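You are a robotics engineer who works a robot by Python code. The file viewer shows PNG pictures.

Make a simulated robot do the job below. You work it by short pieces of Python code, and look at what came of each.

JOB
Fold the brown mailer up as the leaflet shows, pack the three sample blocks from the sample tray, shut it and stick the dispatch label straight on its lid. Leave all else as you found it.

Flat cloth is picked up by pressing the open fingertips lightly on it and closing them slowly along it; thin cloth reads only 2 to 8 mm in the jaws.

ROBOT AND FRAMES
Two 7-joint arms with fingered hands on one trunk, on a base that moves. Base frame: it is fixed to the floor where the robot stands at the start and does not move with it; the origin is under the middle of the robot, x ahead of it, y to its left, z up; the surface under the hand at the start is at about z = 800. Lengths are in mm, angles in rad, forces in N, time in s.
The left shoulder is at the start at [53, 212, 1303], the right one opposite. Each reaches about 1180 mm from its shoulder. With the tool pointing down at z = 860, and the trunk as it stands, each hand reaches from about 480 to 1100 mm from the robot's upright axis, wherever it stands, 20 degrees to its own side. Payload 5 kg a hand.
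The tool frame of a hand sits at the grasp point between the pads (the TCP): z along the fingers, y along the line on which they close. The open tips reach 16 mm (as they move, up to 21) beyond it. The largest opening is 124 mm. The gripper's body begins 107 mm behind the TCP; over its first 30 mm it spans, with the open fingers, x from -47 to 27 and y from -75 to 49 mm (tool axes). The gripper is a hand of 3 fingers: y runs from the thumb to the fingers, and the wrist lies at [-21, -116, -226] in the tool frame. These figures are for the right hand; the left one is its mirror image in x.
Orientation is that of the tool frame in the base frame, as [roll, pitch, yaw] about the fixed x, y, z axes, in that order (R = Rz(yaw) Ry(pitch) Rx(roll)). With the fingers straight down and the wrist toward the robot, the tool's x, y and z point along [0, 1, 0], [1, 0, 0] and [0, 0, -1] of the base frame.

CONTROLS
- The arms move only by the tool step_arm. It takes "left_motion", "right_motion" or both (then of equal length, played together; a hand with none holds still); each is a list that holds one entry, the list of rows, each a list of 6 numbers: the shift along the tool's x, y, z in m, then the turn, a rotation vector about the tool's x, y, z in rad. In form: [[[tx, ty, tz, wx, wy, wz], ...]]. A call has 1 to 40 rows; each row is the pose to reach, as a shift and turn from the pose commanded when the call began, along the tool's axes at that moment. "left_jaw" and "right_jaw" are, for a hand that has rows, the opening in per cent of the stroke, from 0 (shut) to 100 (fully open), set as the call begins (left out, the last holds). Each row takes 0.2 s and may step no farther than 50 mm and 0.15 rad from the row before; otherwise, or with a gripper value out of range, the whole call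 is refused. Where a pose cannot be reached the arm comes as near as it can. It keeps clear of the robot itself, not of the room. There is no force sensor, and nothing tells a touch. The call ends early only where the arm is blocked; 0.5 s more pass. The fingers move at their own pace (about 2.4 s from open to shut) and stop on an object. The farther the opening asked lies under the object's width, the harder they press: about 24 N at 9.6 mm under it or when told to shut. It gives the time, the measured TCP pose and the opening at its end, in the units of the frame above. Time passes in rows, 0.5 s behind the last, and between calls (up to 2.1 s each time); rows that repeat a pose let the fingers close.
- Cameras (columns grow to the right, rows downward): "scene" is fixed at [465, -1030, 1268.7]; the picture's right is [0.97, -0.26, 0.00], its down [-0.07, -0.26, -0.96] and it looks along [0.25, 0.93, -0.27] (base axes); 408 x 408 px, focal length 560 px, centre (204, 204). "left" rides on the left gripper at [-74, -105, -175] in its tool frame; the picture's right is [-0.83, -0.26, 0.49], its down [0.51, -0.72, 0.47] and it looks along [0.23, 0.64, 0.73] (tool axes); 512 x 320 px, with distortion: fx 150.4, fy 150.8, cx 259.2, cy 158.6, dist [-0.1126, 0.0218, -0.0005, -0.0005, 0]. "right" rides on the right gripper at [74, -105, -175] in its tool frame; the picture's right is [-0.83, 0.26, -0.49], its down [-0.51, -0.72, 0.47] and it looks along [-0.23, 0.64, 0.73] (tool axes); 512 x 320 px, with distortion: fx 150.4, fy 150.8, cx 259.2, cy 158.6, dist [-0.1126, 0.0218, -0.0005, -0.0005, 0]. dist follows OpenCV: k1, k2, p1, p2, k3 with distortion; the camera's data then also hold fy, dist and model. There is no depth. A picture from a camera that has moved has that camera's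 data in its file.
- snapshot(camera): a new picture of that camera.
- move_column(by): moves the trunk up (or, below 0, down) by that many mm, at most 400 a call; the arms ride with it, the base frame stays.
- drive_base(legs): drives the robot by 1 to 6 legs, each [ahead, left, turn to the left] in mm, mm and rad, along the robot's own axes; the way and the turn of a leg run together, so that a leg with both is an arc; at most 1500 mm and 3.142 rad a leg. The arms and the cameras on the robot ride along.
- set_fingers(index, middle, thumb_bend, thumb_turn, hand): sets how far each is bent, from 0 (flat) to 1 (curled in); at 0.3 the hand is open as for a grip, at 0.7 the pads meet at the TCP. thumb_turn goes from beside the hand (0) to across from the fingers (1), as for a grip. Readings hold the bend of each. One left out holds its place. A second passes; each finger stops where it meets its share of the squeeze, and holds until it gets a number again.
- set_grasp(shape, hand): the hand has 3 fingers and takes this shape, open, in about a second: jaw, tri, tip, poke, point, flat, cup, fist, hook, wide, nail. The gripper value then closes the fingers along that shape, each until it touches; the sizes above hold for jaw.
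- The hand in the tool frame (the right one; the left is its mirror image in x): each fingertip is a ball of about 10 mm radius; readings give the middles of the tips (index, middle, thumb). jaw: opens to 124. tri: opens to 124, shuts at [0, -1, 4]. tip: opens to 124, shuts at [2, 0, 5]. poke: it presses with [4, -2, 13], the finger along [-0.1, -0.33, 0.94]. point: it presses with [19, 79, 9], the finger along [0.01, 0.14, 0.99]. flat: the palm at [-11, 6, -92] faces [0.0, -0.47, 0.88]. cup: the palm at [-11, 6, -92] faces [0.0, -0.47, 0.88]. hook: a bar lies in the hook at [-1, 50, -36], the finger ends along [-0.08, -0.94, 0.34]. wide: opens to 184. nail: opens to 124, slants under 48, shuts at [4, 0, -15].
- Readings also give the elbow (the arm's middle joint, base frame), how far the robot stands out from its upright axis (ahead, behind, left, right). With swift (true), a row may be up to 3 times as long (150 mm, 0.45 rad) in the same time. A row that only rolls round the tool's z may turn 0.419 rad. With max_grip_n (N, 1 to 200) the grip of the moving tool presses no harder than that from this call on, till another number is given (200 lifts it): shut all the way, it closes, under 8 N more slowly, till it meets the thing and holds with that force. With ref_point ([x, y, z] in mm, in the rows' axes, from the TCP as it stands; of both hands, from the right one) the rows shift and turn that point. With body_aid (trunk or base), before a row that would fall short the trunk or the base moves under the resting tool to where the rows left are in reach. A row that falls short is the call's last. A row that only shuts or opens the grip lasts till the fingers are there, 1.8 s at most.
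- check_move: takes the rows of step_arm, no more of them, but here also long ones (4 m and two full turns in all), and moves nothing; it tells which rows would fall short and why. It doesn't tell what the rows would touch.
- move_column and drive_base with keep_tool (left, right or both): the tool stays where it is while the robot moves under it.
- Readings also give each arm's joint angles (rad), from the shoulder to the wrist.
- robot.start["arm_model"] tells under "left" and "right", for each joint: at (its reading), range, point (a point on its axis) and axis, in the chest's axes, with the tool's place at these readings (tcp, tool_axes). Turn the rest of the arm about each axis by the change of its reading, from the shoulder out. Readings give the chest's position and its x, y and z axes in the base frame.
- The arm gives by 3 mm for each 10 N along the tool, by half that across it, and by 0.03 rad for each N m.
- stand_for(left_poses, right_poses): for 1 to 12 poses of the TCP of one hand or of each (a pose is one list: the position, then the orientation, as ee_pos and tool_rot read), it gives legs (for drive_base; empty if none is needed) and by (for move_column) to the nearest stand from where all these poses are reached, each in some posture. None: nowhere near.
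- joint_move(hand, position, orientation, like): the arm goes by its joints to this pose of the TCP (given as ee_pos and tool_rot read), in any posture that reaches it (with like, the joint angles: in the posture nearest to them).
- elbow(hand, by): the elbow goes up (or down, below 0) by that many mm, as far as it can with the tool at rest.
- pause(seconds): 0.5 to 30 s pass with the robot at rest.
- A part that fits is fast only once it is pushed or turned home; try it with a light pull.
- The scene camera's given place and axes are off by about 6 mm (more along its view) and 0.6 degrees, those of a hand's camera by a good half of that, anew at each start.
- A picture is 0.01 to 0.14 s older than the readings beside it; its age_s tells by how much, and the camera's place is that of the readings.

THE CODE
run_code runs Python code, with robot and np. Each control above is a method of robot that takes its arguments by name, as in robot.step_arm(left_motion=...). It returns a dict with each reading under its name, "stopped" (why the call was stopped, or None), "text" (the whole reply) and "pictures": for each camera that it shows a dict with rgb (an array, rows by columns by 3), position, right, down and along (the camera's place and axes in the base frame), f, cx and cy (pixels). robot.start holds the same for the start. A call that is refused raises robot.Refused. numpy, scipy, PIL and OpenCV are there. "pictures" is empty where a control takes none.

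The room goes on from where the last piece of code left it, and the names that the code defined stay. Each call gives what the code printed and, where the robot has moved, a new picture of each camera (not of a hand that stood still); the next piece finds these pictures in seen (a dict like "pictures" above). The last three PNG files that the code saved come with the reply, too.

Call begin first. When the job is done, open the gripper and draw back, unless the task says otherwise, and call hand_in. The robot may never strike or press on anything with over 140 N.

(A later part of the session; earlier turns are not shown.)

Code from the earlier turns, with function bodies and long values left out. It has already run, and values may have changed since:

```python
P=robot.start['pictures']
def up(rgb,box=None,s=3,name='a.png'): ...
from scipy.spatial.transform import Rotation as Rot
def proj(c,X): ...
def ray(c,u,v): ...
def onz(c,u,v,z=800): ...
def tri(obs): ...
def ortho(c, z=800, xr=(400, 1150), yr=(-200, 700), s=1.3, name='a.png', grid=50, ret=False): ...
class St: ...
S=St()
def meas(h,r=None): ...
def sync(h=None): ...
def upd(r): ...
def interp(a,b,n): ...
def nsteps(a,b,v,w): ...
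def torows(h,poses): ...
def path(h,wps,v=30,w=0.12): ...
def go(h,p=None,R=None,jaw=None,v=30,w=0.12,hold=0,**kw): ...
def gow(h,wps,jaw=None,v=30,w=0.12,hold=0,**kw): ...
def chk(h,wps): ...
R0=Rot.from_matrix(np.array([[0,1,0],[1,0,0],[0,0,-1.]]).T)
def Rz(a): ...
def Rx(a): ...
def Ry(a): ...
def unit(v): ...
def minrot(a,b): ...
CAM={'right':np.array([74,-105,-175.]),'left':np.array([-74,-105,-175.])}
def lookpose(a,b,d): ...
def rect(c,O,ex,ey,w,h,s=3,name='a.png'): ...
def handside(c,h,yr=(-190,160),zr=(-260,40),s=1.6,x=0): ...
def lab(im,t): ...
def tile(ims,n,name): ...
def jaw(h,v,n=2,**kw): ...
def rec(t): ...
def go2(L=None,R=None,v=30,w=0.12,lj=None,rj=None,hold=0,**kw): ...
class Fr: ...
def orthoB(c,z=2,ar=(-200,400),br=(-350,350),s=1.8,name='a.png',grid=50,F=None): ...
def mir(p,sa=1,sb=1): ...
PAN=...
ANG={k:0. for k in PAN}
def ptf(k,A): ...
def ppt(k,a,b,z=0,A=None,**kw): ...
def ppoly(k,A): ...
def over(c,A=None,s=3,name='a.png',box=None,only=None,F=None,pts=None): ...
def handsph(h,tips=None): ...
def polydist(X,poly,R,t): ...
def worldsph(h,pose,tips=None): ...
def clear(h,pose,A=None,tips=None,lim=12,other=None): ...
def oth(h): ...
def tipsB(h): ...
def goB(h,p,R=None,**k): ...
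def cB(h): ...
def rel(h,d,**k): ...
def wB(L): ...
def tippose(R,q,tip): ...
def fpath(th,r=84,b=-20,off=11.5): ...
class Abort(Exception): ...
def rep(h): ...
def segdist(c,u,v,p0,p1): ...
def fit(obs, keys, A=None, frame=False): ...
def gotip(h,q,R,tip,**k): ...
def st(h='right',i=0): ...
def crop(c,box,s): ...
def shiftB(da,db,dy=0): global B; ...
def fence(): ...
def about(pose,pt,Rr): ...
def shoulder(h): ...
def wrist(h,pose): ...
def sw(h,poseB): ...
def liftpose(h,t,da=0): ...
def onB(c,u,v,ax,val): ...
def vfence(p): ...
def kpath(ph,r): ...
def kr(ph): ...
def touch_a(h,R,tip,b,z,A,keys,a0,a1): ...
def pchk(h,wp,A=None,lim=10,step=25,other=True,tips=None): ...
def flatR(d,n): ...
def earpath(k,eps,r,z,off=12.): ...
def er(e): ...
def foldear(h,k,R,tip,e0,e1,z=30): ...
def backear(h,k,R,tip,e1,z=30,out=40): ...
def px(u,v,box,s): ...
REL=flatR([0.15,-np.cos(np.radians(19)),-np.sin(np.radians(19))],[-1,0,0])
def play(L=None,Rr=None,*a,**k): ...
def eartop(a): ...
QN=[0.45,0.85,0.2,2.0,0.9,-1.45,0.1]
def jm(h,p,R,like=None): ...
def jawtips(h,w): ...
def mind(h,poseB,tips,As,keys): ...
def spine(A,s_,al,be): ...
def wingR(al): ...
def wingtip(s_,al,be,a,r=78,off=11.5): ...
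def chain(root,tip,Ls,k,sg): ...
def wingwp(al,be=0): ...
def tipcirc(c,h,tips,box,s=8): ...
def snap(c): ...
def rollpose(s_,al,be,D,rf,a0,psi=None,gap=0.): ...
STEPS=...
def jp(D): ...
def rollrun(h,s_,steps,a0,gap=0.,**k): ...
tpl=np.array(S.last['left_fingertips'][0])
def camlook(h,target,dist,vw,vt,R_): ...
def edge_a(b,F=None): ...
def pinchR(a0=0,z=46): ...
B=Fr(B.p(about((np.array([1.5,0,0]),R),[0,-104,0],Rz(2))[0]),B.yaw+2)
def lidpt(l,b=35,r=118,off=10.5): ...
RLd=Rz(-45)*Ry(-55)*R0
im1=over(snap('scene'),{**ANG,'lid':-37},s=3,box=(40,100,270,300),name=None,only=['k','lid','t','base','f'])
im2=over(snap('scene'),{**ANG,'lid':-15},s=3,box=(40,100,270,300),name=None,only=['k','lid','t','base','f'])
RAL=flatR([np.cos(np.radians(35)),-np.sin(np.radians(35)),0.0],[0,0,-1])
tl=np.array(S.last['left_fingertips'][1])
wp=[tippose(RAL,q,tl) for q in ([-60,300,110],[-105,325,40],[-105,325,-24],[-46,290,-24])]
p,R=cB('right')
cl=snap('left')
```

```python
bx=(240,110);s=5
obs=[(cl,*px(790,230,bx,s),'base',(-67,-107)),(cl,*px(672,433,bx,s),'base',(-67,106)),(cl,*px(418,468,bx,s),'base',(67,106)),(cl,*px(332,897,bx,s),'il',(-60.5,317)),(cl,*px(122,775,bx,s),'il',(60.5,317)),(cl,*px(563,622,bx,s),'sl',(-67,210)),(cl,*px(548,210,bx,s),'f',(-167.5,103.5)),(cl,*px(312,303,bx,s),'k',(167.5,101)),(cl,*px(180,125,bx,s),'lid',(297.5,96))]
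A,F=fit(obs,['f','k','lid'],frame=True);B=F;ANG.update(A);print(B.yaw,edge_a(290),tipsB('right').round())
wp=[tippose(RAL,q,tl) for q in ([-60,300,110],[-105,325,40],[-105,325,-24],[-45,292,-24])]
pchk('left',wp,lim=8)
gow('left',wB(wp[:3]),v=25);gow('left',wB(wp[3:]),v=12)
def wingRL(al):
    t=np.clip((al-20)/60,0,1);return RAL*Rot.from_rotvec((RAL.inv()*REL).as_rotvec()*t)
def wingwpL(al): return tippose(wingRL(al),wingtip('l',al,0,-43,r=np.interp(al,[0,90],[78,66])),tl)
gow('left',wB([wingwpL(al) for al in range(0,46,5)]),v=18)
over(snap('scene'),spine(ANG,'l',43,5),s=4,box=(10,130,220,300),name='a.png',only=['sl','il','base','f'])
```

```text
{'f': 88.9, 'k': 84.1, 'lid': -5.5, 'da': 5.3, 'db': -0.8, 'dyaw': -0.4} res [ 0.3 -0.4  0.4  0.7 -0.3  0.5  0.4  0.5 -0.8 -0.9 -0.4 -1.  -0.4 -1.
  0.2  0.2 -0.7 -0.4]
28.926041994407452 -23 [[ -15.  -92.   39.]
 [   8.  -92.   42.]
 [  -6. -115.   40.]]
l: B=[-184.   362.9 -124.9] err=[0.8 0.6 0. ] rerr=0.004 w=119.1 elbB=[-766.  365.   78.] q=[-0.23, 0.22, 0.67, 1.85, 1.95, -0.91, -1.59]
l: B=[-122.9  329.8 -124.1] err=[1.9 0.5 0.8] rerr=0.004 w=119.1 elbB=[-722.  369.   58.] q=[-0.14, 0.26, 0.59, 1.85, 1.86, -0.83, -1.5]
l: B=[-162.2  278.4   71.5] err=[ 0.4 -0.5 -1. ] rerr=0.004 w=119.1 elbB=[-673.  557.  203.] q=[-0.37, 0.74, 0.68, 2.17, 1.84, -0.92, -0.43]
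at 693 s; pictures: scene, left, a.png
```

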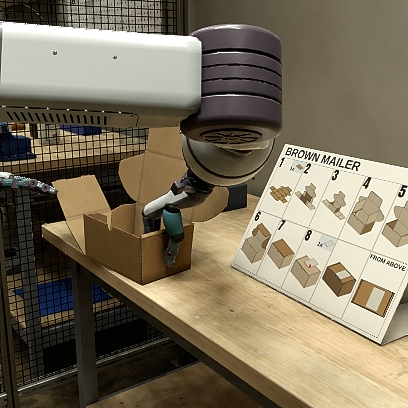

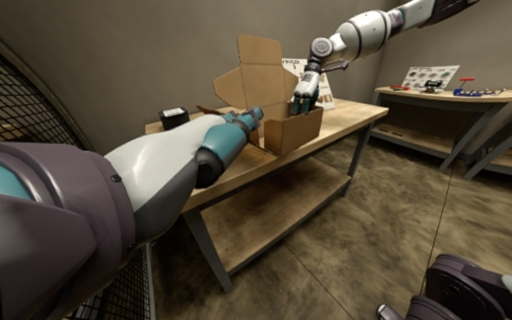

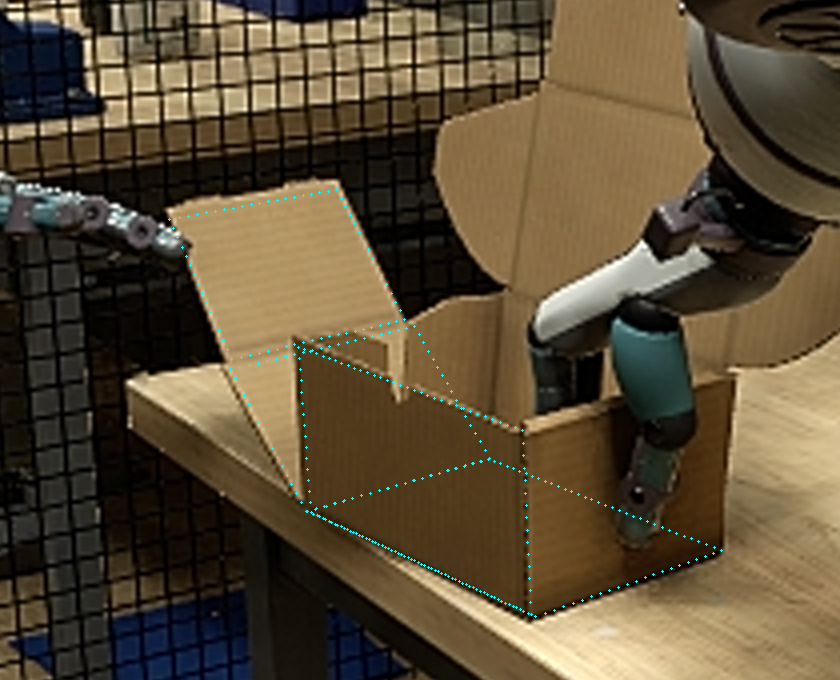

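```python
gow('left',wB([wingwpL(al) for al in range(50,89,4)]),v=18)
p,R=cB('left')
gow('left',wB([(p+[0,50,0],R),(p+[0,140,-10],R)]),v=14)
upd(robot.set_grasp(shape='jaw',hand='left'))
over(snap('scene'),spine(ANG,'l',52,-4),s=4,box=(10,130,220,300),name='a.png',only=['sl','il','base','f'])
w0,_=rollpose('l',52,-4,95,65,-5,45)
wp=[([-60,400,160],w0[1]),(w0[0]+[0,75,0],w0[1]),(w0[0]+[0,22,-5],w0[1])]
ANG.update(spine(ANG,'l',52,-4));pchk('left',wp,tips=jawtips('left',75));print([(sw('left',w_),vfence(wrist('left',B.pose(*w_)))) for w_ in wp]);print(chk('left',wB(wp)))
```

```text
l: B=[-154.3  195.   213.6] err=[1.4 2.3 0.4] rerr=0.029 w=119.1 elbB=[-490.  629.  309.] q=[-0.18, 1.2, 0.45, 2.05, 2.42, -1.13, 0.14]
l: B=[-155.7  332.4  202.7] err=[-0.  -0.3 -0.5] rerr=0.006 w=119.1 elbB=[-527.  622.  292.] q=[-0.27, 1.12, 0.64, 1.81, 2.46, -1.46, 0.02]
  near ([-5.0, 285.0, 92.0], {'il': (3, 'index')})
[(716, 90), (740, 143), (714, 195)]
every row is in reach
left fingertips at the last pose, as now bent (base frame): [[512.0, 364.0, 942.0], [535.0, 374.0, 943.0], [465.0, 447.0, 844.0]]
at 700 s; pictures: scene, left, a.png
```

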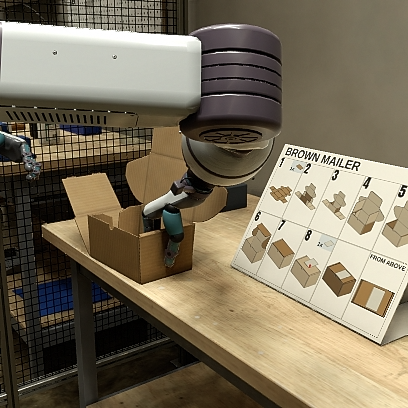

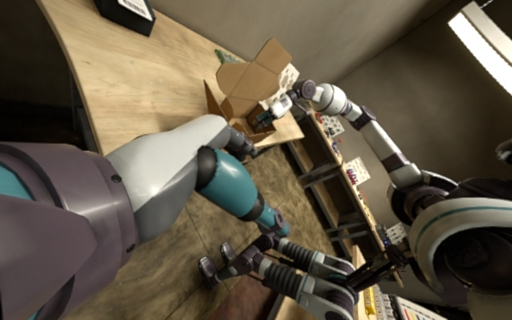

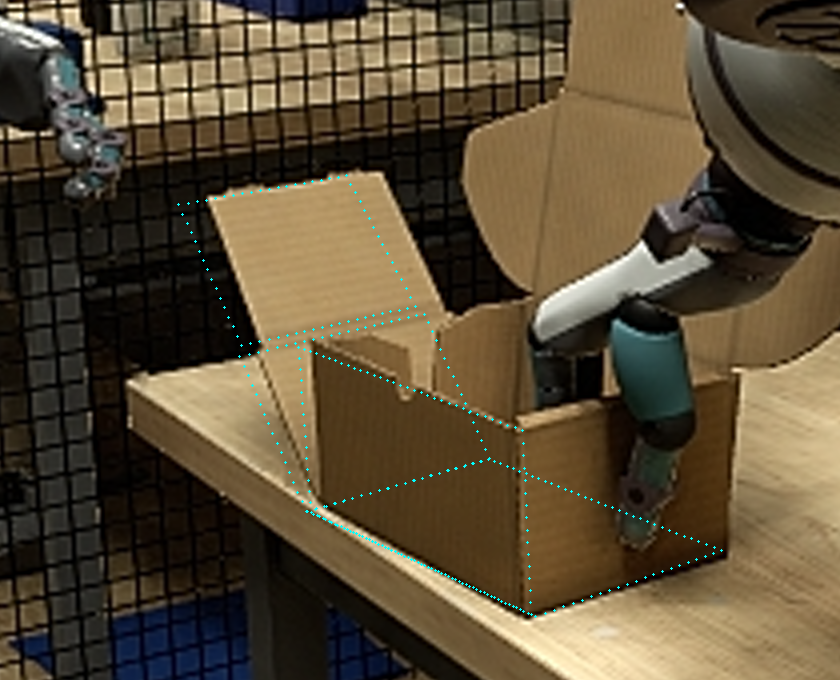

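```python
shiftB(5,0,-3.3)
w0,_=rollpose('l',52,-4,95,65,-5,45)
wp=[([-40,360,150],w0[1]),(w0[0]+[0,70,0],w0[1])]
pchk('left',wp,tips=jawtips('left',75));print([(sw('left',w_),vfence(wrist('left',B.pose(*w_)))) for w_ in wp])
gow('left',wB(wp),v=20,jaw=jp(95))
over(snap('scene'),s=4,box=(10,130,220,300),name='a.png',only=['sl','il','base','f'])
over(snap('right'),s=4,box=(190,20,380,220),name='b.png',only=['sl','il','base','f','k'])
```

```text
[(737, 121), (765, 144)]
l: B=[ -3.  332.3  97.1] err=[ 2.  -0.8  0.1] rerr=0.005 w=74.6 elbB=[-415.  494.  154.] q=[0.55, 0.86, 0.22, 1.34, 2.26, -1.71, -1.49]
at 704 s; pictures: scene, left, a.png, b.png
```

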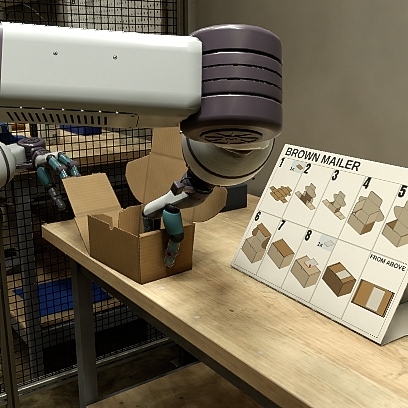

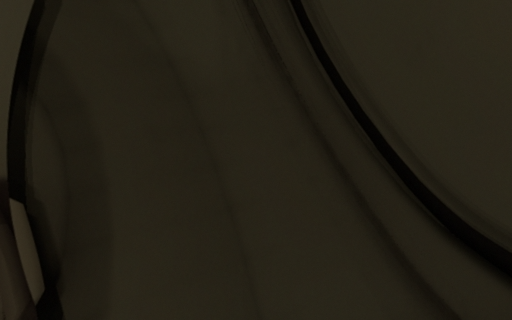

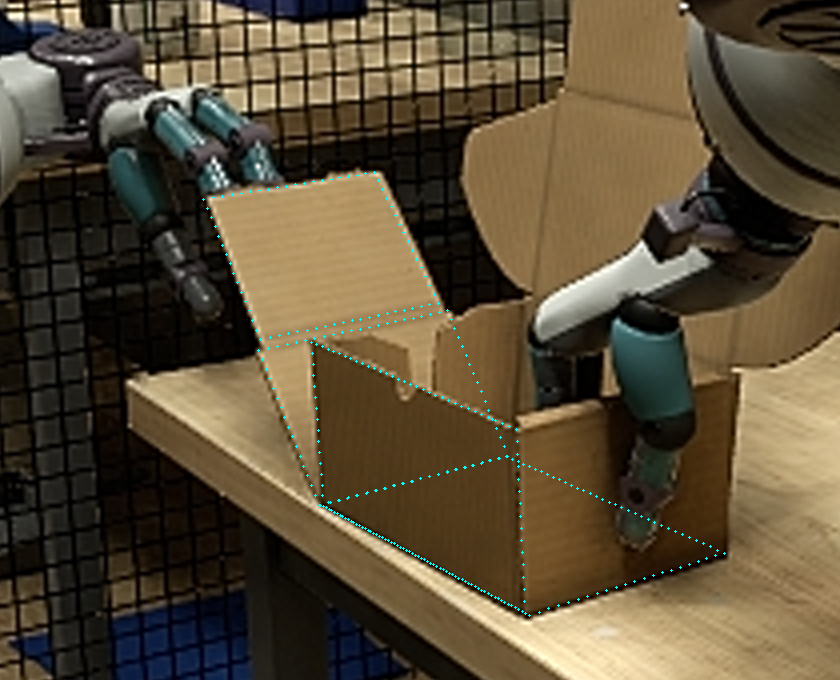

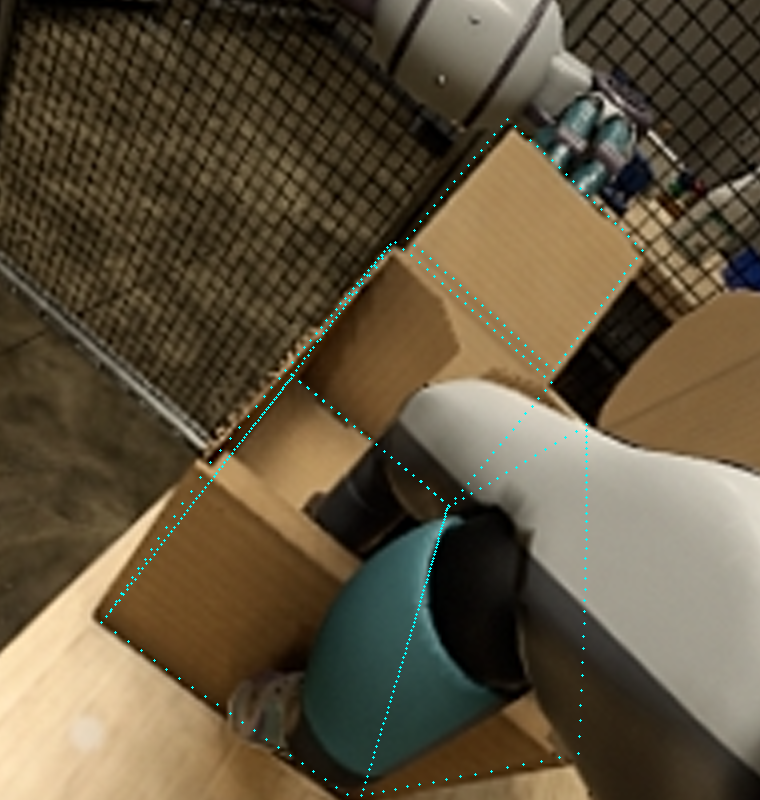

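```python
print(cB('right')[0].round(1))
for al,be,D,rf,psi in STEPS[6:13:2]:
    w_,ps=rollpose('l',al,be,D,rf,-11,psi);print(be,clear('left',B.pose(*w_),spine(ANG,'l',al,be),tips=jawtips('left',D-20.5),lim=25,other=oth('left')).get('other'),clear('right',meas('right'),spine(ANG,'l',al,be),lim=25).get('il'))
gow('left',wB([rollpose('l',al,be,D,rf,-11,psi)[0] for al,be,D,rf,psi in STEPS[:7]]),v=10)
im1=over(snap('right'),spine(ANG,'l',90,45),s=4,box=(200,20,350,190),name=None,only=['sl','il','base','f'])
rollrun('left','l',STEPS[7:12],-11,gap=-1,max_grip_n=200)
im2=over(snap('right'),spine(ANG,'l',90,120),s=4,box=(200,20,350,190),name=None,only=['sl','il','base','f'])
tile([im1,im2],2,'a.png')
```

```text
[  -5.1 -103.9   37.5]
45 None None
75 None None
105 None None
135 None None
l: B=[-11.5 106.  136.3] err=[-0.5 -0.3  0.4] rerr=0.006 w=74.7 elbB=[-402.  452.  118.] q=[0.6, 0.76, 0.03, 1.79, 2.05, -1.35, -1.18]
l: B=[-11.8  81.8  73.9] err=[-0.8 -0.   1.7] rerr=0.006 w=66.3 elbB=[-388.  456.  128.] q=[0.64, 0.79, -0.13, 1.83, 1.81, -1.31, -1.1] [[-21.  43.  87.]
 [  4.  42.  88.]
 [-11. 120.  51.]]
at 715 s; pictures: scene, left, a.png
```

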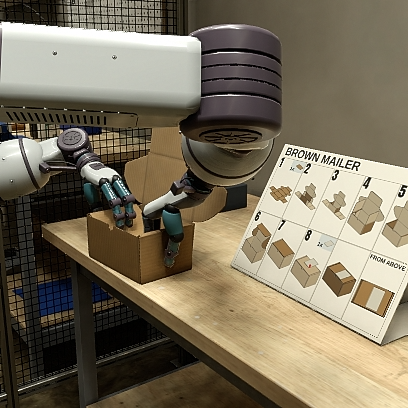

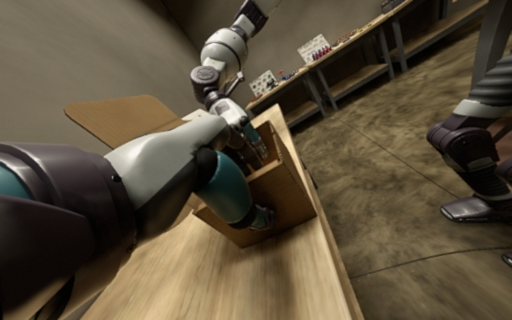

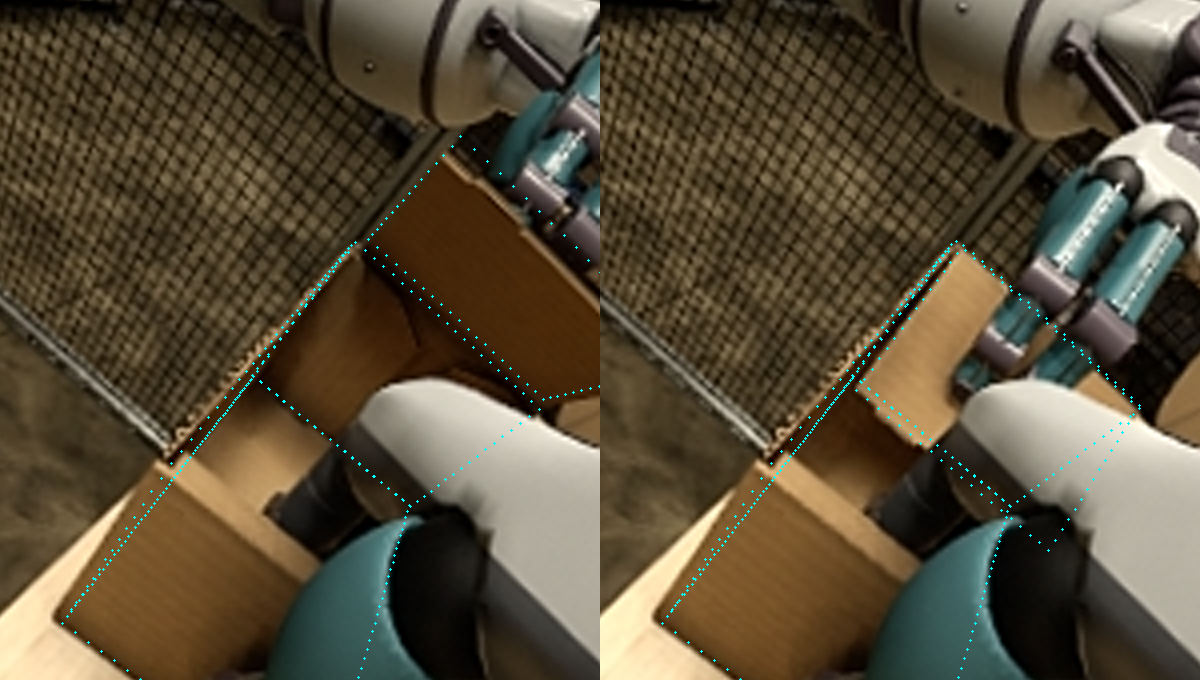

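```python
rollrun('left','l',STEPS[12:],-11,gap=-1)
RjL=Rz(-87)*R0
goB('left',[-11,104,46],RjL,v=2,quiet=True)
jaw('left',0,8);print(S.last['left_grip_width'],tipsB('left').round(1).tolist())
p,R=cB('right');goB('right',p+[0,0,6],R,v=3,quiet=True)
jaw('right',80,10)
im1=crop(snap('left'),(220,90,340,230),5)
gow('right',wB([(p+[0,0,120],R)]),v=15)
im2=crop(snap('left'),(220,90,340,230),5)
tile([im1,im2],2,'a.png')
```

```text
l: B=[-10.8 103.8  48.6] err=[0.2 1.7 3.3] rerr=0.010 w=17.3 elbB=[-368.  476.  160.] q=[0.7, 0.87, -0.24, 1.86, 1.65, -1.32, -1.0] [[-19.  92.  47.]
 [  4.  91.  50.]
 [-12. 116.  45.]]
8.8 [[-19.2, 91.4, 42.3], [3.2, 91.2, 43.0], [-11.3, 115.6, 43.1]]
r: B=[  -5.3 -103.4  157.2] err=[-0.1  0.5 -0.3] rerr=0.005 w=102.6 elbB=[-237. -549.  486.] q=[2.12, 0.5, -1.86, 1.69, -0.97, 0.89, 2.15]
at 730 s; pictures: scene, right, left, a.png
```

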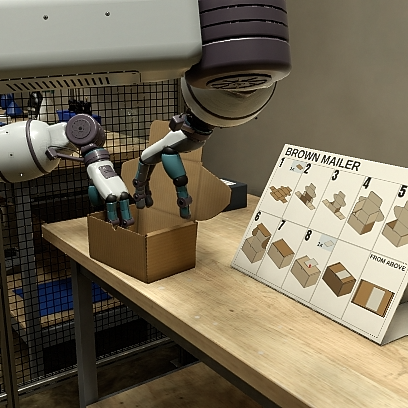

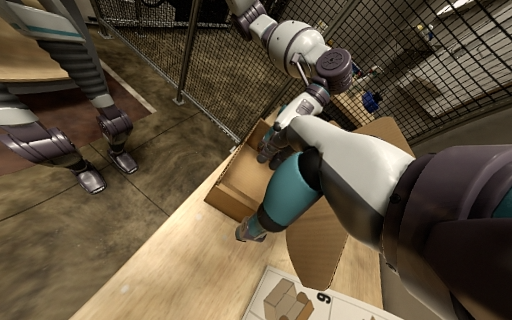

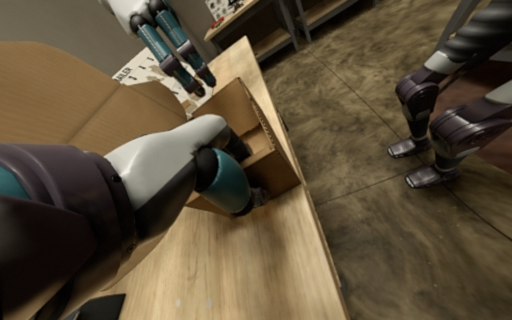

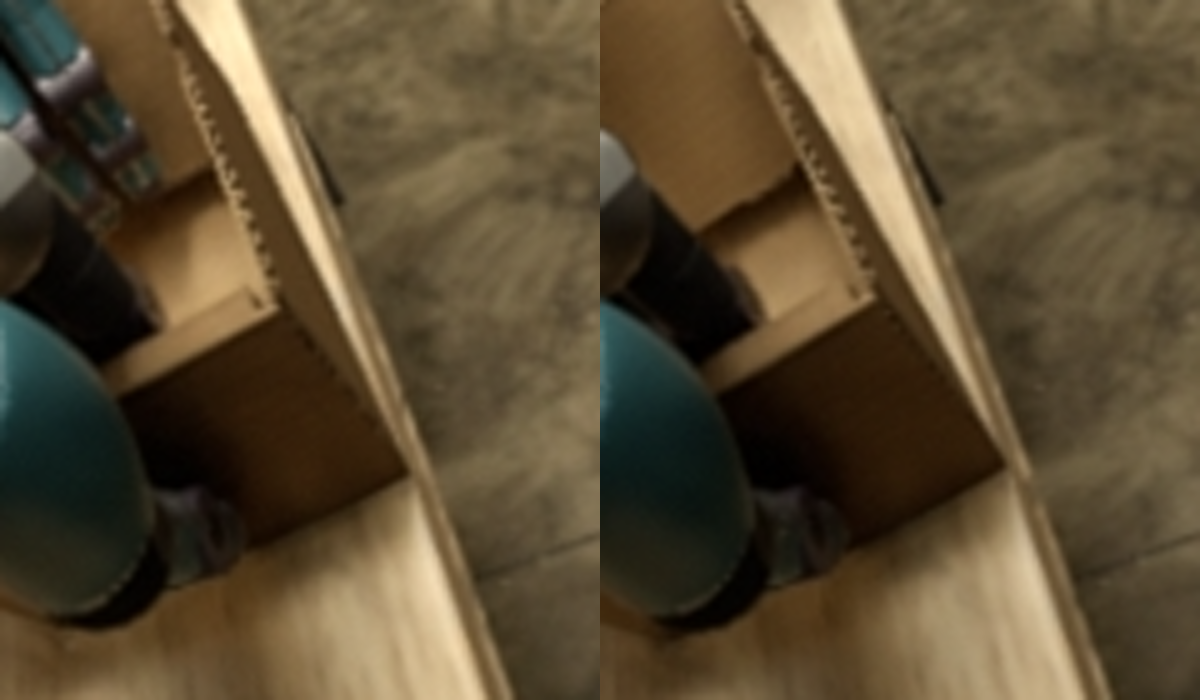

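```python
ANG.update(sl=90,pl=90,il=90,sr=87,pr=70,ir=66)
jaw('right',0,12)
CAX={'right':np.array([[-.83,.26,-.49],[-.51,-.72,.47],[-.23,.64,.73]]),'left':np.array([[-.83,-.26,.49],[.51,-.72,.47],[.23,.64,.73]])}
def vcam(h,poseB):
    p,R=poseB;c=dict(P[h]);c.update(position=p+R.apply(CAM[h]),right=R.apply(unit(CAX[h][0])),down=R.apply(unit(CAX[h][1])),along=R.apply(unit(CAX[h][2])));return c
def blocked(c,X,h,poseB,A,skip=()):
    L=c['position']+np.linspace(0.12,0.93,70)[:,None]*(np.array(X)-c['position'])
    if min(polydist(L,PAN[k][3],*ptf(k,A)).min() for k in PAN if k not in skip)<2: return True
    W,r,nm=worldsph(h,B.pose(*poseB));W2,r2,_=oth(h);W=B.i(np.r_[W[nm<5],W2]);r=np.r_[r[nm<5],r2]
    return (np.linalg.norm(L[:,None]-W[None],axis=2)-r).min()<3
def findview(h,X,n=1500,seed=0,dr=(120,260),base=None):
    rg=np.random.default_rng(seed);out=[];X=np.array(X,float)
    for i in range(n):
        e=(rg.uniform(-70,90)*(1 if h=='right' else -1),rg.uniform(-50,15),rg.uniform(-45,45));R=Rz(e[0])*Ry(e[1])*Rx(e[2])*R0
        dv=unit([rg.uniform(-.6,.3),rg.uniform(-1.2,0)*np.sign(X[1]),1]);d=rg.uniform(*dr);w_=(X+dv*d-R.apply(CAM[h]),R);c=vcam(h,w_)
        u=proj(c,X)
        if not np.isfinite(u).all() or not(25<u[0]<487 and 25<u[1]<295) or not 420<sw(h,w_)<860: continue
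        if clear(h,B.pose(*w_),lim=10,other=oth(h)) or blocked(c,X,h,w_,ANG,('base',)): continue
        out.append((round(1/np.linalg.norm(proj(c,X+[0,1,0])-u),2),round(d),np.round(e).tolist(),w_[0].round().tolist(),u.round().tolist()))
    return sorted(out)[:5]
for o in findview('right',[-36,97,4],n=3000): print(o)
```

```text
(np.float64(0.36), 177, [-58.0, 6.0, -27.0], [-160.0, -64.0, 42.0], [47.0, 122.0])
at 736 s; pictures: scene, right
```

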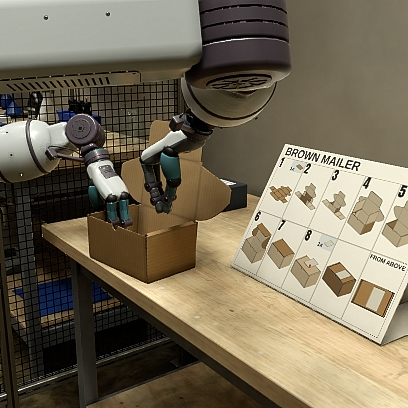

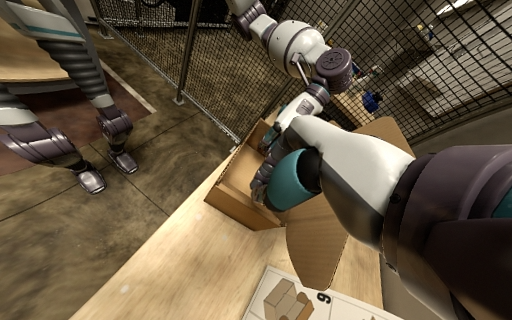

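```python
import inspect, time
for c in ['scene','left','right']: snap(c)
rep('left'); rep('right')
up(S.pics['scene']['rgb'],None,2.5,'s.png')
up(S.pics['left']['rgb'],None,2.5,'l.png')
up(S.pics['right']['rgb'],None,2.5,'r.png')
for k,v in PAN.items(): print(k,v)
```

```text
base (None, None, None, [(-66, -107), (66, -107), (66, 107), (-66, 107)])
f ('base', (-66, 0), (-1, 0), [(-66, -103.5), (-66, 103.5), (-167.5, 103.5), (-167.5, -103.5)])
k ('base', (66, 0), (1, 0), [(66, -103.5), (66, 103.5), (167.5, 103.5), (167.5, -103.5)])
fl ('f', (0, 103.5), (0, 1), [(-67.5, 103.5), (-67.5, 161), (-72, 166.5), (-148, 166.5), (-163, 143), (-165.5, 103.5)])
fr ('f', (0, -103.5), (0, -1), [(-67.5, -103.5), (-67.5, -161), (-72, -166.5), (-148, -166.5), (-163, -143), (-165.5, -103.5)])
kl ('k', (0, 103.5), (0, 1), [(67.5, 103.5), (67.5, 161), (72, 166.5), (148, 166.5), (163, 143), (165.5, 103.5)])
kr ('k', (0, -103.5), (0, -1), [(67.5, -103.5), (67.5, -161), (72, -166.5), (148, -166.5), (163, -143), (165.5, -103.5)])
lid ('k', (167.5, 0), (1, 0), [(167.5, -96), (167.5, 96), (297.5, 96), (297.5, -96)])
dl ('lid', (0, 96), (0, 1), [(167.5, 96), (170, 112), (180, 138), (197, 163), (225, 190), (252, 190), (260, 182), (291, 96)])
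dr ('lid', (0, -96), (0, -1), [(167.5, -96), (170, -112), (180, -138), (197, -163), (225, -190), (252, -190), (260, -182), (291, -96)])
t ('lid', (297.5, 0), (1, 0), [(297.5, -94), (297.5, 94), (360, 91), (375, 85), (379, 76), (379, -76), (375, -85), (360, -91)])
sl ('base', (0, 107), (0, 1), [(-67, 107), (67, 107), (67, 210), (-67, 210)])
pl ('sl', (0, 210), (0, 1), [(-63, 210), (63, 210), (63, 216.5), (-63, 216.5)])
il ('pl', (0, 216.5), (0, 1), [(-63, 216.5), (63, 216.5), (60.5, 317), (-60.5, 317)])
sr ('base', (0, -107), (0, -1), [(-67, -107), (67, -107), (67, -210), (-67, -210)])
pr ('sr', (0, -210), (0, -1), [(-63, -210), (63, -210), (63, -216.5), (-63, -216.5)])
ir ('pr', (0, -216.5), (0, -1), [(-63, -216.5), (63, -216.5), (60.5, -317), (-60.5, -317)])
at 736 s; pictures: s.png, l.png, r.png
```

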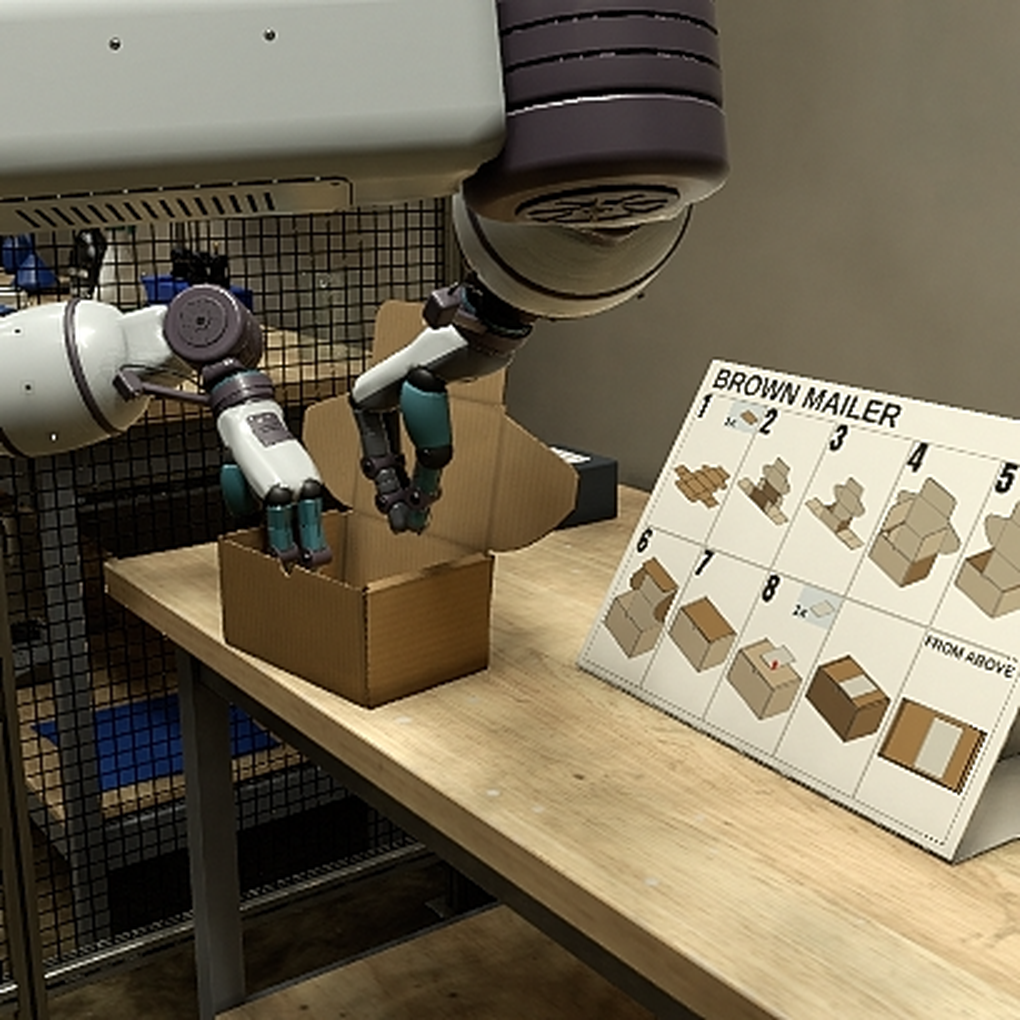

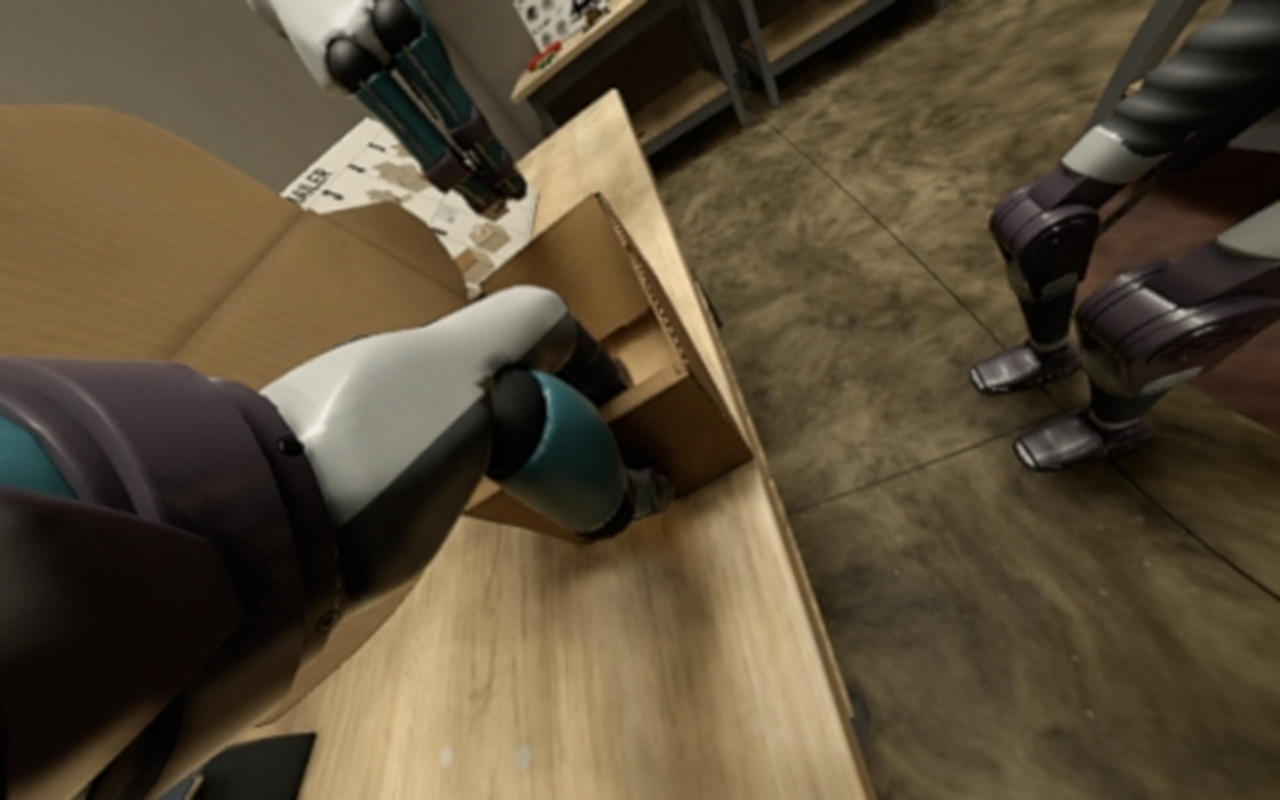

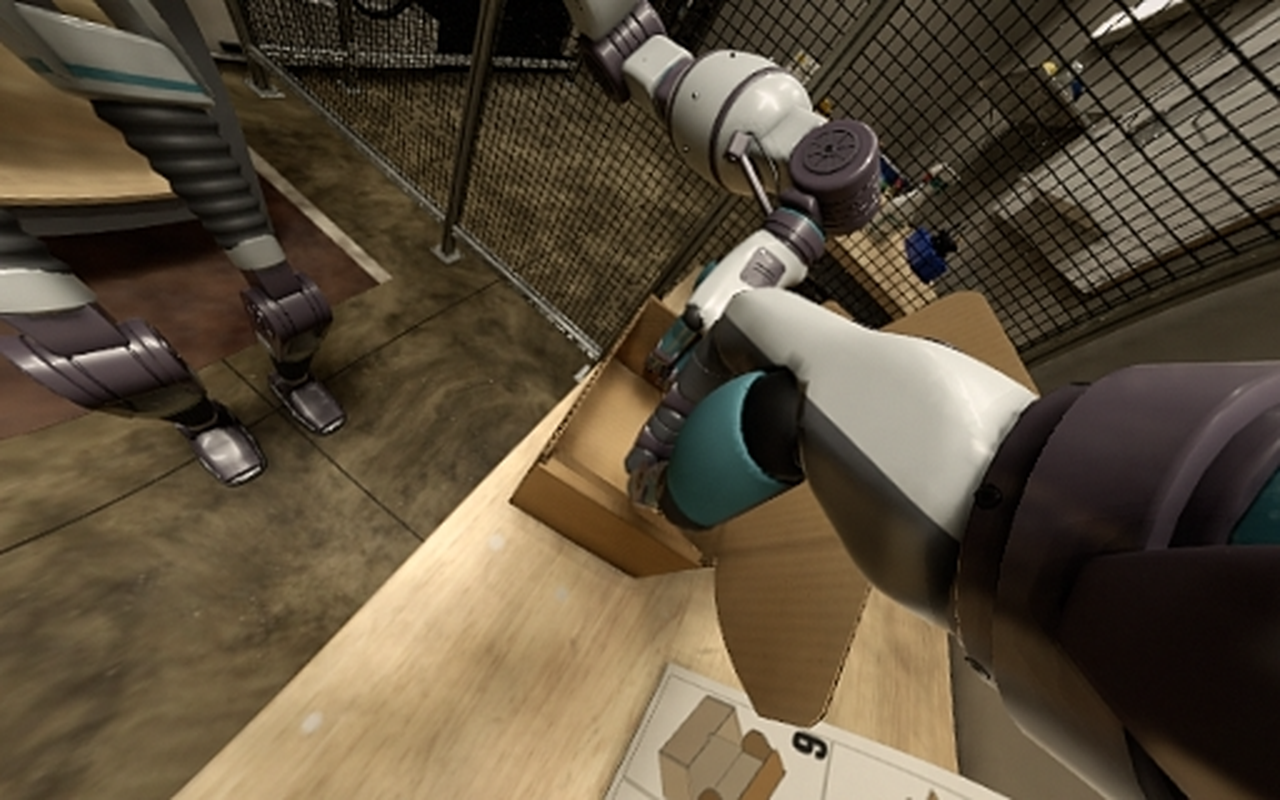

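```python
print(rep('left')); print(rep('right'))
```

```text
l: B=[-10.6 104.1  46.3] err=[0.4 0.1 0.3] rerr=0.005 w=9.1 elbB=[-346.  476.  178.] q=[0.8, 0.9, -0.36, 1.92, 1.45, -1.38, -0.8]
r: B=[  -5.1 -103.3  157.1] err=[ 0.   0.5 -0.4] rerr=0.004 w=0.1 elbB=[-237. -549.  486.] q=[2.12, 0.5, -1.86, 1.69, -0.97, 0.89, 2.15]
at 736 s; pictures: none, as the robot has not moved
```

```python
ANG.update(sl=90,pl=90,il=90)
Rv=Rz(-58)*Ry(6)*Rx(-27)*R0
pv=np.array([-160,-64,42.])
print(sw('right',(pv,Rv)), clear('right',B.pose(pv,Rv),lim=25,other=oth('right')))
print('cam',pv+Rv.apply(CAM['right']),'wrist',pv+Rv.apply([-21,-116,-226]))
print(B.i(shoulder('right')) if callable(shoulder) else None)
wp=[([-60,-130,200],Rz(60)*R0),([-170,-130,200],Rz(0)*R0),([-190,-80,150],Rv),(pv,Rv)]
pchk('right',wp)
print(chk('right',wB(wp)))
print(QN)
```

```text
622 {'f': (10, 'index'), 'fr': (21, 'index'), 'ir': (22, 'index')}
cam [-85.26898185  90.7543713  174.63619223] wrist [-138.30836131   59.59460669  263.87123745]
[-628.09895812 -273.58589477  454.678     ]
right hand would fall short: row 3, 4, 5, 6, 7, 8, 9 (row 3: joint 6, 7 at its end (1 is at the shoulder); short by 6.0 mm and 0.052 rad; another posture of the arm reaches the last pose; with body_aid the robot looks for a place from which the rows are in reach)
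right fingertips at the last pose, as now bent (base frame): [[530.0, 44.0, 834.0], [518.0, 31.0, 845.0], [518.0, 46.0, 841.0]]
[0.45, 0.85, 0.2, 2.0, 0.9, -1.45, 0.1]
at 736 s; pictures: scene
```

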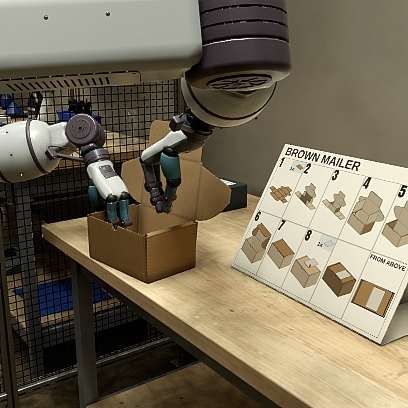

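```python
def findview2(h,X,dvec,cbox,n=3000,seed=0,er=((-70,90),(-70,15),(-45,45)),skip=('base',),top=6,lim=12,A=None,tips=None):
    A=A or ANG
    rg=np.random.default_rng(seed);cand=[];X=np.array(X,float);dvec=np.array(dvec,float)
    for i in range(n):
        e=[rg.uniform(*r) for r in er];R=Rz(e[0])*Ry(e[1])*Rx(e[2])*R0
        cp=np.array([rg.uniform(*r) for r in cbox]);w_=(cp-R.apply(CAM[h]),R);c=vcam(h,w_)
        u=proj(c,X)
        if not np.isfinite(u).all() or not(25<u[0]<487 and 25<u[1]<295) or not 430<sw(h,w_)<860: continue
        cand.append((1/np.linalg.norm(proj(c,X+dvec)-u),e,cp,w_,c,u))
    cand.sort(key=lambda t:t[0]);out=[]
    for r,e,cp,w_,c,u in cand:
        if clear(h,B.pose(*w_),A,lim=lim,other=oth(h),tips=tips) or blocked(c,X,h,w_,A,skip): continue
        out.append((round(r,2),np.round(e).tolist(),w_[0].round().tolist(),cp.round().tolist(),u.round().tolist()))
        if len(out)>=top: break
    for o in out: print(o)
    return out
t0=time.time()
o=findview2('right',(-34,97,4),(0,0,1),((-90,30),(-120,40),(130,260)),n=12000,skip=('base','il'))
print(time.time()-t0)
```

```text
(np.float64(0.72), [-45.0, 8.0, 18.0], [-37.0, -159.0, 35.0], [-80.0, -90.0, 237.0], [54.0, 285.0])
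(np.float64(0.94), [-55.0, 14.0, 3.0], [-97.0, -127.0, 32.0], [-76.0, -42.0, 231.0], [57.0, 241.0])
(np.float64(1.36), [85.0, -54.0, -10.0], [48.0, 66.0, 208.0], [-73.0, -114.0, 215.0], [123.0, 273.0])
(np.float64(1.46), [-1.0, 11.0, 4.0], [-20.0, -168.0, 28.0], [-89.0, -104.0, 224.0], [82.0, 115.0])
(np.float64(1.51), [-19.0, 11.0, 3.0], [-37.0, -153.0, 49.0], [-79.0, -69.0, 244.0], [69.0, 165.0])
(np.float64(2.04), [-13.0, 13.0, 18.0], [-28.0, -138.0, 34.0], [-83.0, -108.0, 242.0], [112.0, 178.0])
22.382832765579224
at 736 s; pictures: none, as the robot has not moved
```

```python
c0=snap('right');l0=snap('left')
c0=S.pics['right'];l0=S.pics['left']
jaw('left',jp(70),8)
snap('right');snap('left');c1=S.pics['right'];l1=S.pics['left']
print(tipsB('left').round(1).tolist())
bx=(215,100,305,190);bl=(215,110,315,210)
tile([crop(c0,bx,7),crop(c1,bx,7),crop(l0,bl,6),crop(l1,bl,6)],2,'a.png') if False else None
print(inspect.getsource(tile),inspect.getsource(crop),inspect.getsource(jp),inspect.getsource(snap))
tile([crop(c0,(215,100,305,190),7),crop(c1,(215,100,305,190),7),crop(l0,(220,115,310,205),7),crop(l1,(220,115,310,205),7)],2,'a.png')
```

```text
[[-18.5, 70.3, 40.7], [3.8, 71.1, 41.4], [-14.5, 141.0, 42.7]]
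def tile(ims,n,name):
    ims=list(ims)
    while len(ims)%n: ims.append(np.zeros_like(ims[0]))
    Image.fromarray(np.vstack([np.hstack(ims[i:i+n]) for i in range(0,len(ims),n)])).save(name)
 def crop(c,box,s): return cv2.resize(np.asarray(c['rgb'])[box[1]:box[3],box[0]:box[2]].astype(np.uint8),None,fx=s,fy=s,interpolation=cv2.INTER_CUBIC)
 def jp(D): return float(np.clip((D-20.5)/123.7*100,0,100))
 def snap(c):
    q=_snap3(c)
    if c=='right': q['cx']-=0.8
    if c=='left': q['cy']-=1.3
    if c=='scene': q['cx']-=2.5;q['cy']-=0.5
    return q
at 740 s; pictures: scene, left, a.png
```

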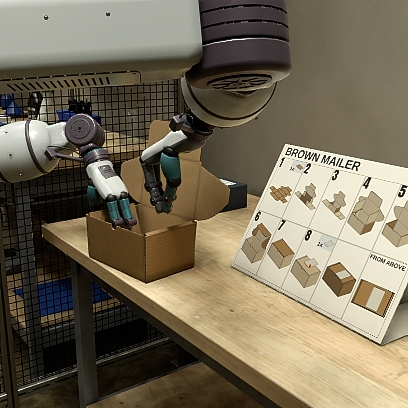

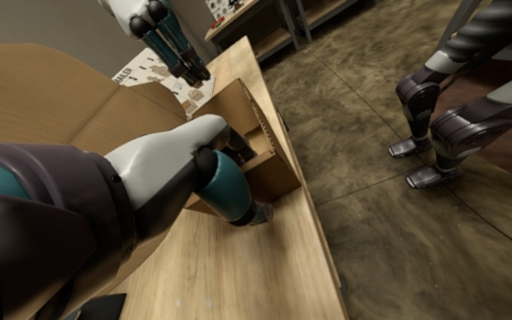

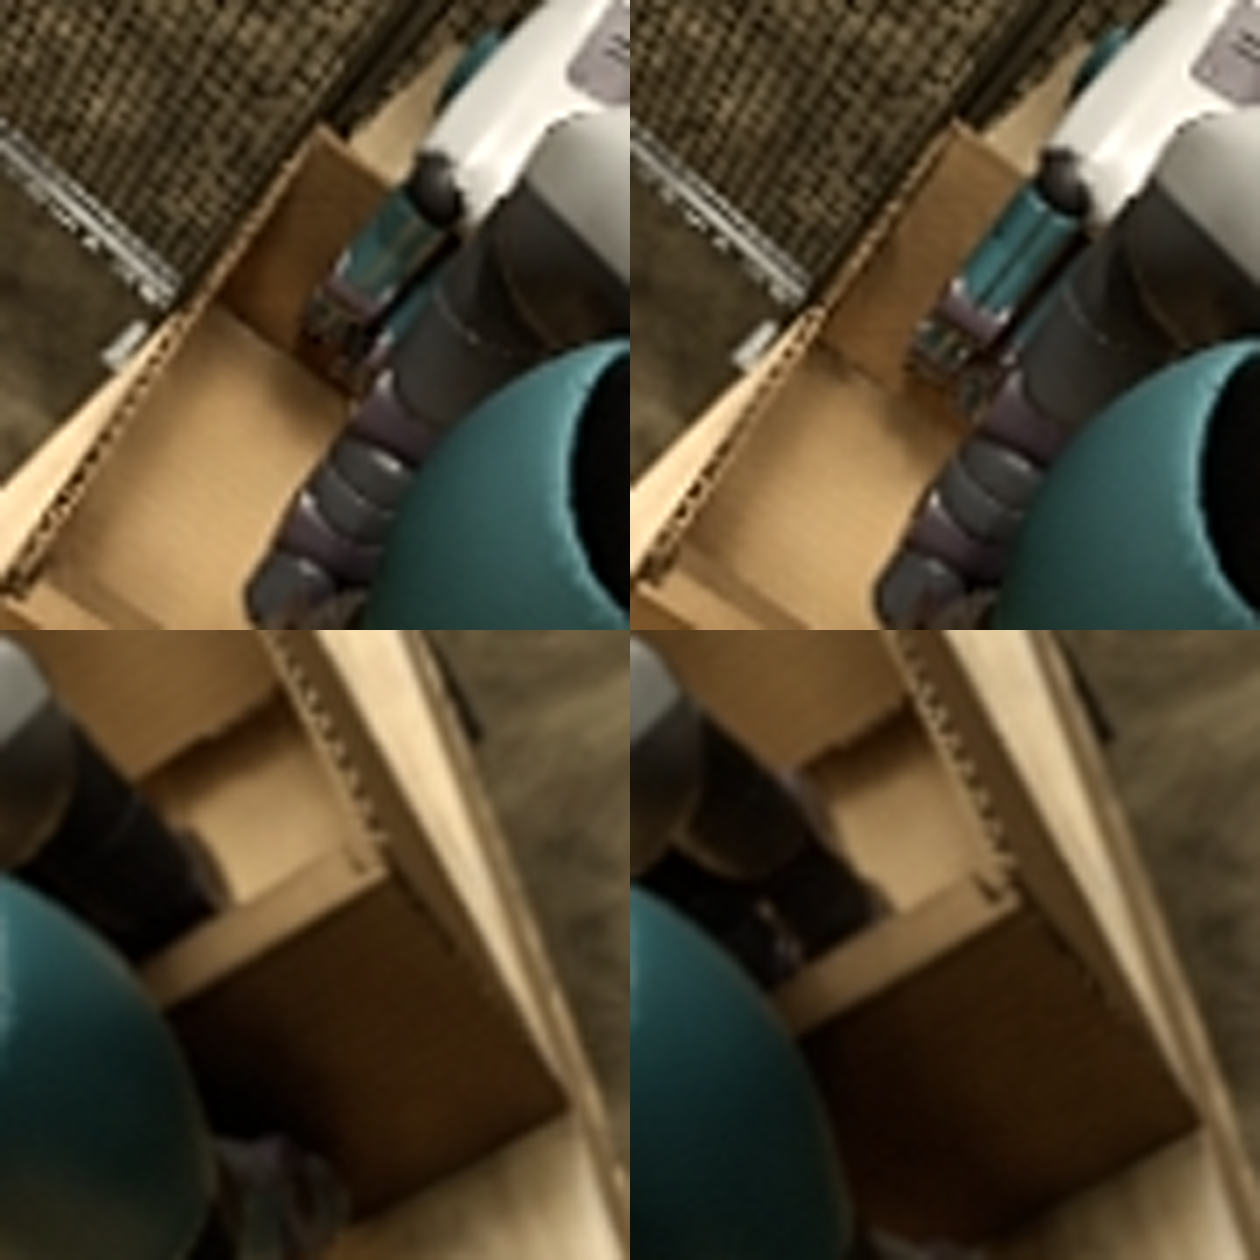

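```python
jaw('left',0,10,max_grip_n=5)
print(S.last['left_grip_width'],tipsB('left').round(1).tolist())
ANG.update(sl=90,pl=90,il=90)
t0=time.time()
o=findview2('right',(-63,104,105),(0,0,1),((-150,-105),(90,112),(108,140)),n=6000,er=((-100,90),(-100,25),(-80,80)),skip=('base','il','pl','sl','f','fl'),top=12,lim=12)
print(time.time()-t0)
```

```text
16.5 [[-19.3, 91.8, 42.0], [4.2, 91.1, 42.9], [-13.2, 120.6, 44.3]]
(np.float64(0.1), [19.0, -83.0, -49.0], [8.0, -37.0, 216.0], [-118.0, 110.0, 119.0], [34.0, 247.0])
(np.float64(0.1), [17.0, -76.0, -43.0], [34.0, -25.0, 210.0], [-114.0, 111.0, 128.0], [48.0, 268.0])
(np.float64(0.11), [-99.0, -92.0, 80.0], [26.0, -23.0, 221.0], [-114.0, 103.0, 113.0], [56.0, 252.0])
(np.float64(0.11), [61.0, -71.0, -69.0], [47.0, 33.0, 238.0], [-132.0, 101.0, 137.0], [50.0, 291.0])
(np.float64(0.12), [39.0, -62.0, -62.0], [54.0, 0.0, 217.0], [-116.0, 106.0, 132.0], [43.0, 229.0])
(np.float64(0.12), [16.0, -82.0, -50.0], [0.0, -43.0, 213.0], [-117.0, 112.0, 116.0], [47.0, 226.0])
(np.float64(0.13), [-47.0, -100.0, 30.0], [7.0, -2.0, 245.0], [-125.0, 106.0, 109.0], [71.0, 271.0])
(np.float64(0.13), [58.0, -85.0, -65.0], [35.0, 8.0, 231.0], [-135.0, 94.0, 127.0], [59.0, 287.0])
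(np.float64(0.13), [-17.0, -81.0, 3.0], [59.0, -23.0, 188.0], [-107.0, 95.0, 114.0], [64.0, 220.0])
(np.float64(0.14), [-86.0, -94.0, 79.0], [47.0, 16.0, 229.0], [-118.0, 100.0, 117.0], [93.0, 282.0])
(np.float64(0.14), [-51.0, -92.0, 42.0], [43.0, 2.0, 224.0], [-116.0, 100.0, 113.0], [87.0, 267.0])
(np.float64(0.14), [71.0, -86.0, -78.0], [62.0, 20.0, 221.0], [-106.0, 106.0, 114.0], [125.0, 285.0])
1.7447803020477295
at 743 s; pictures: scene, left
```

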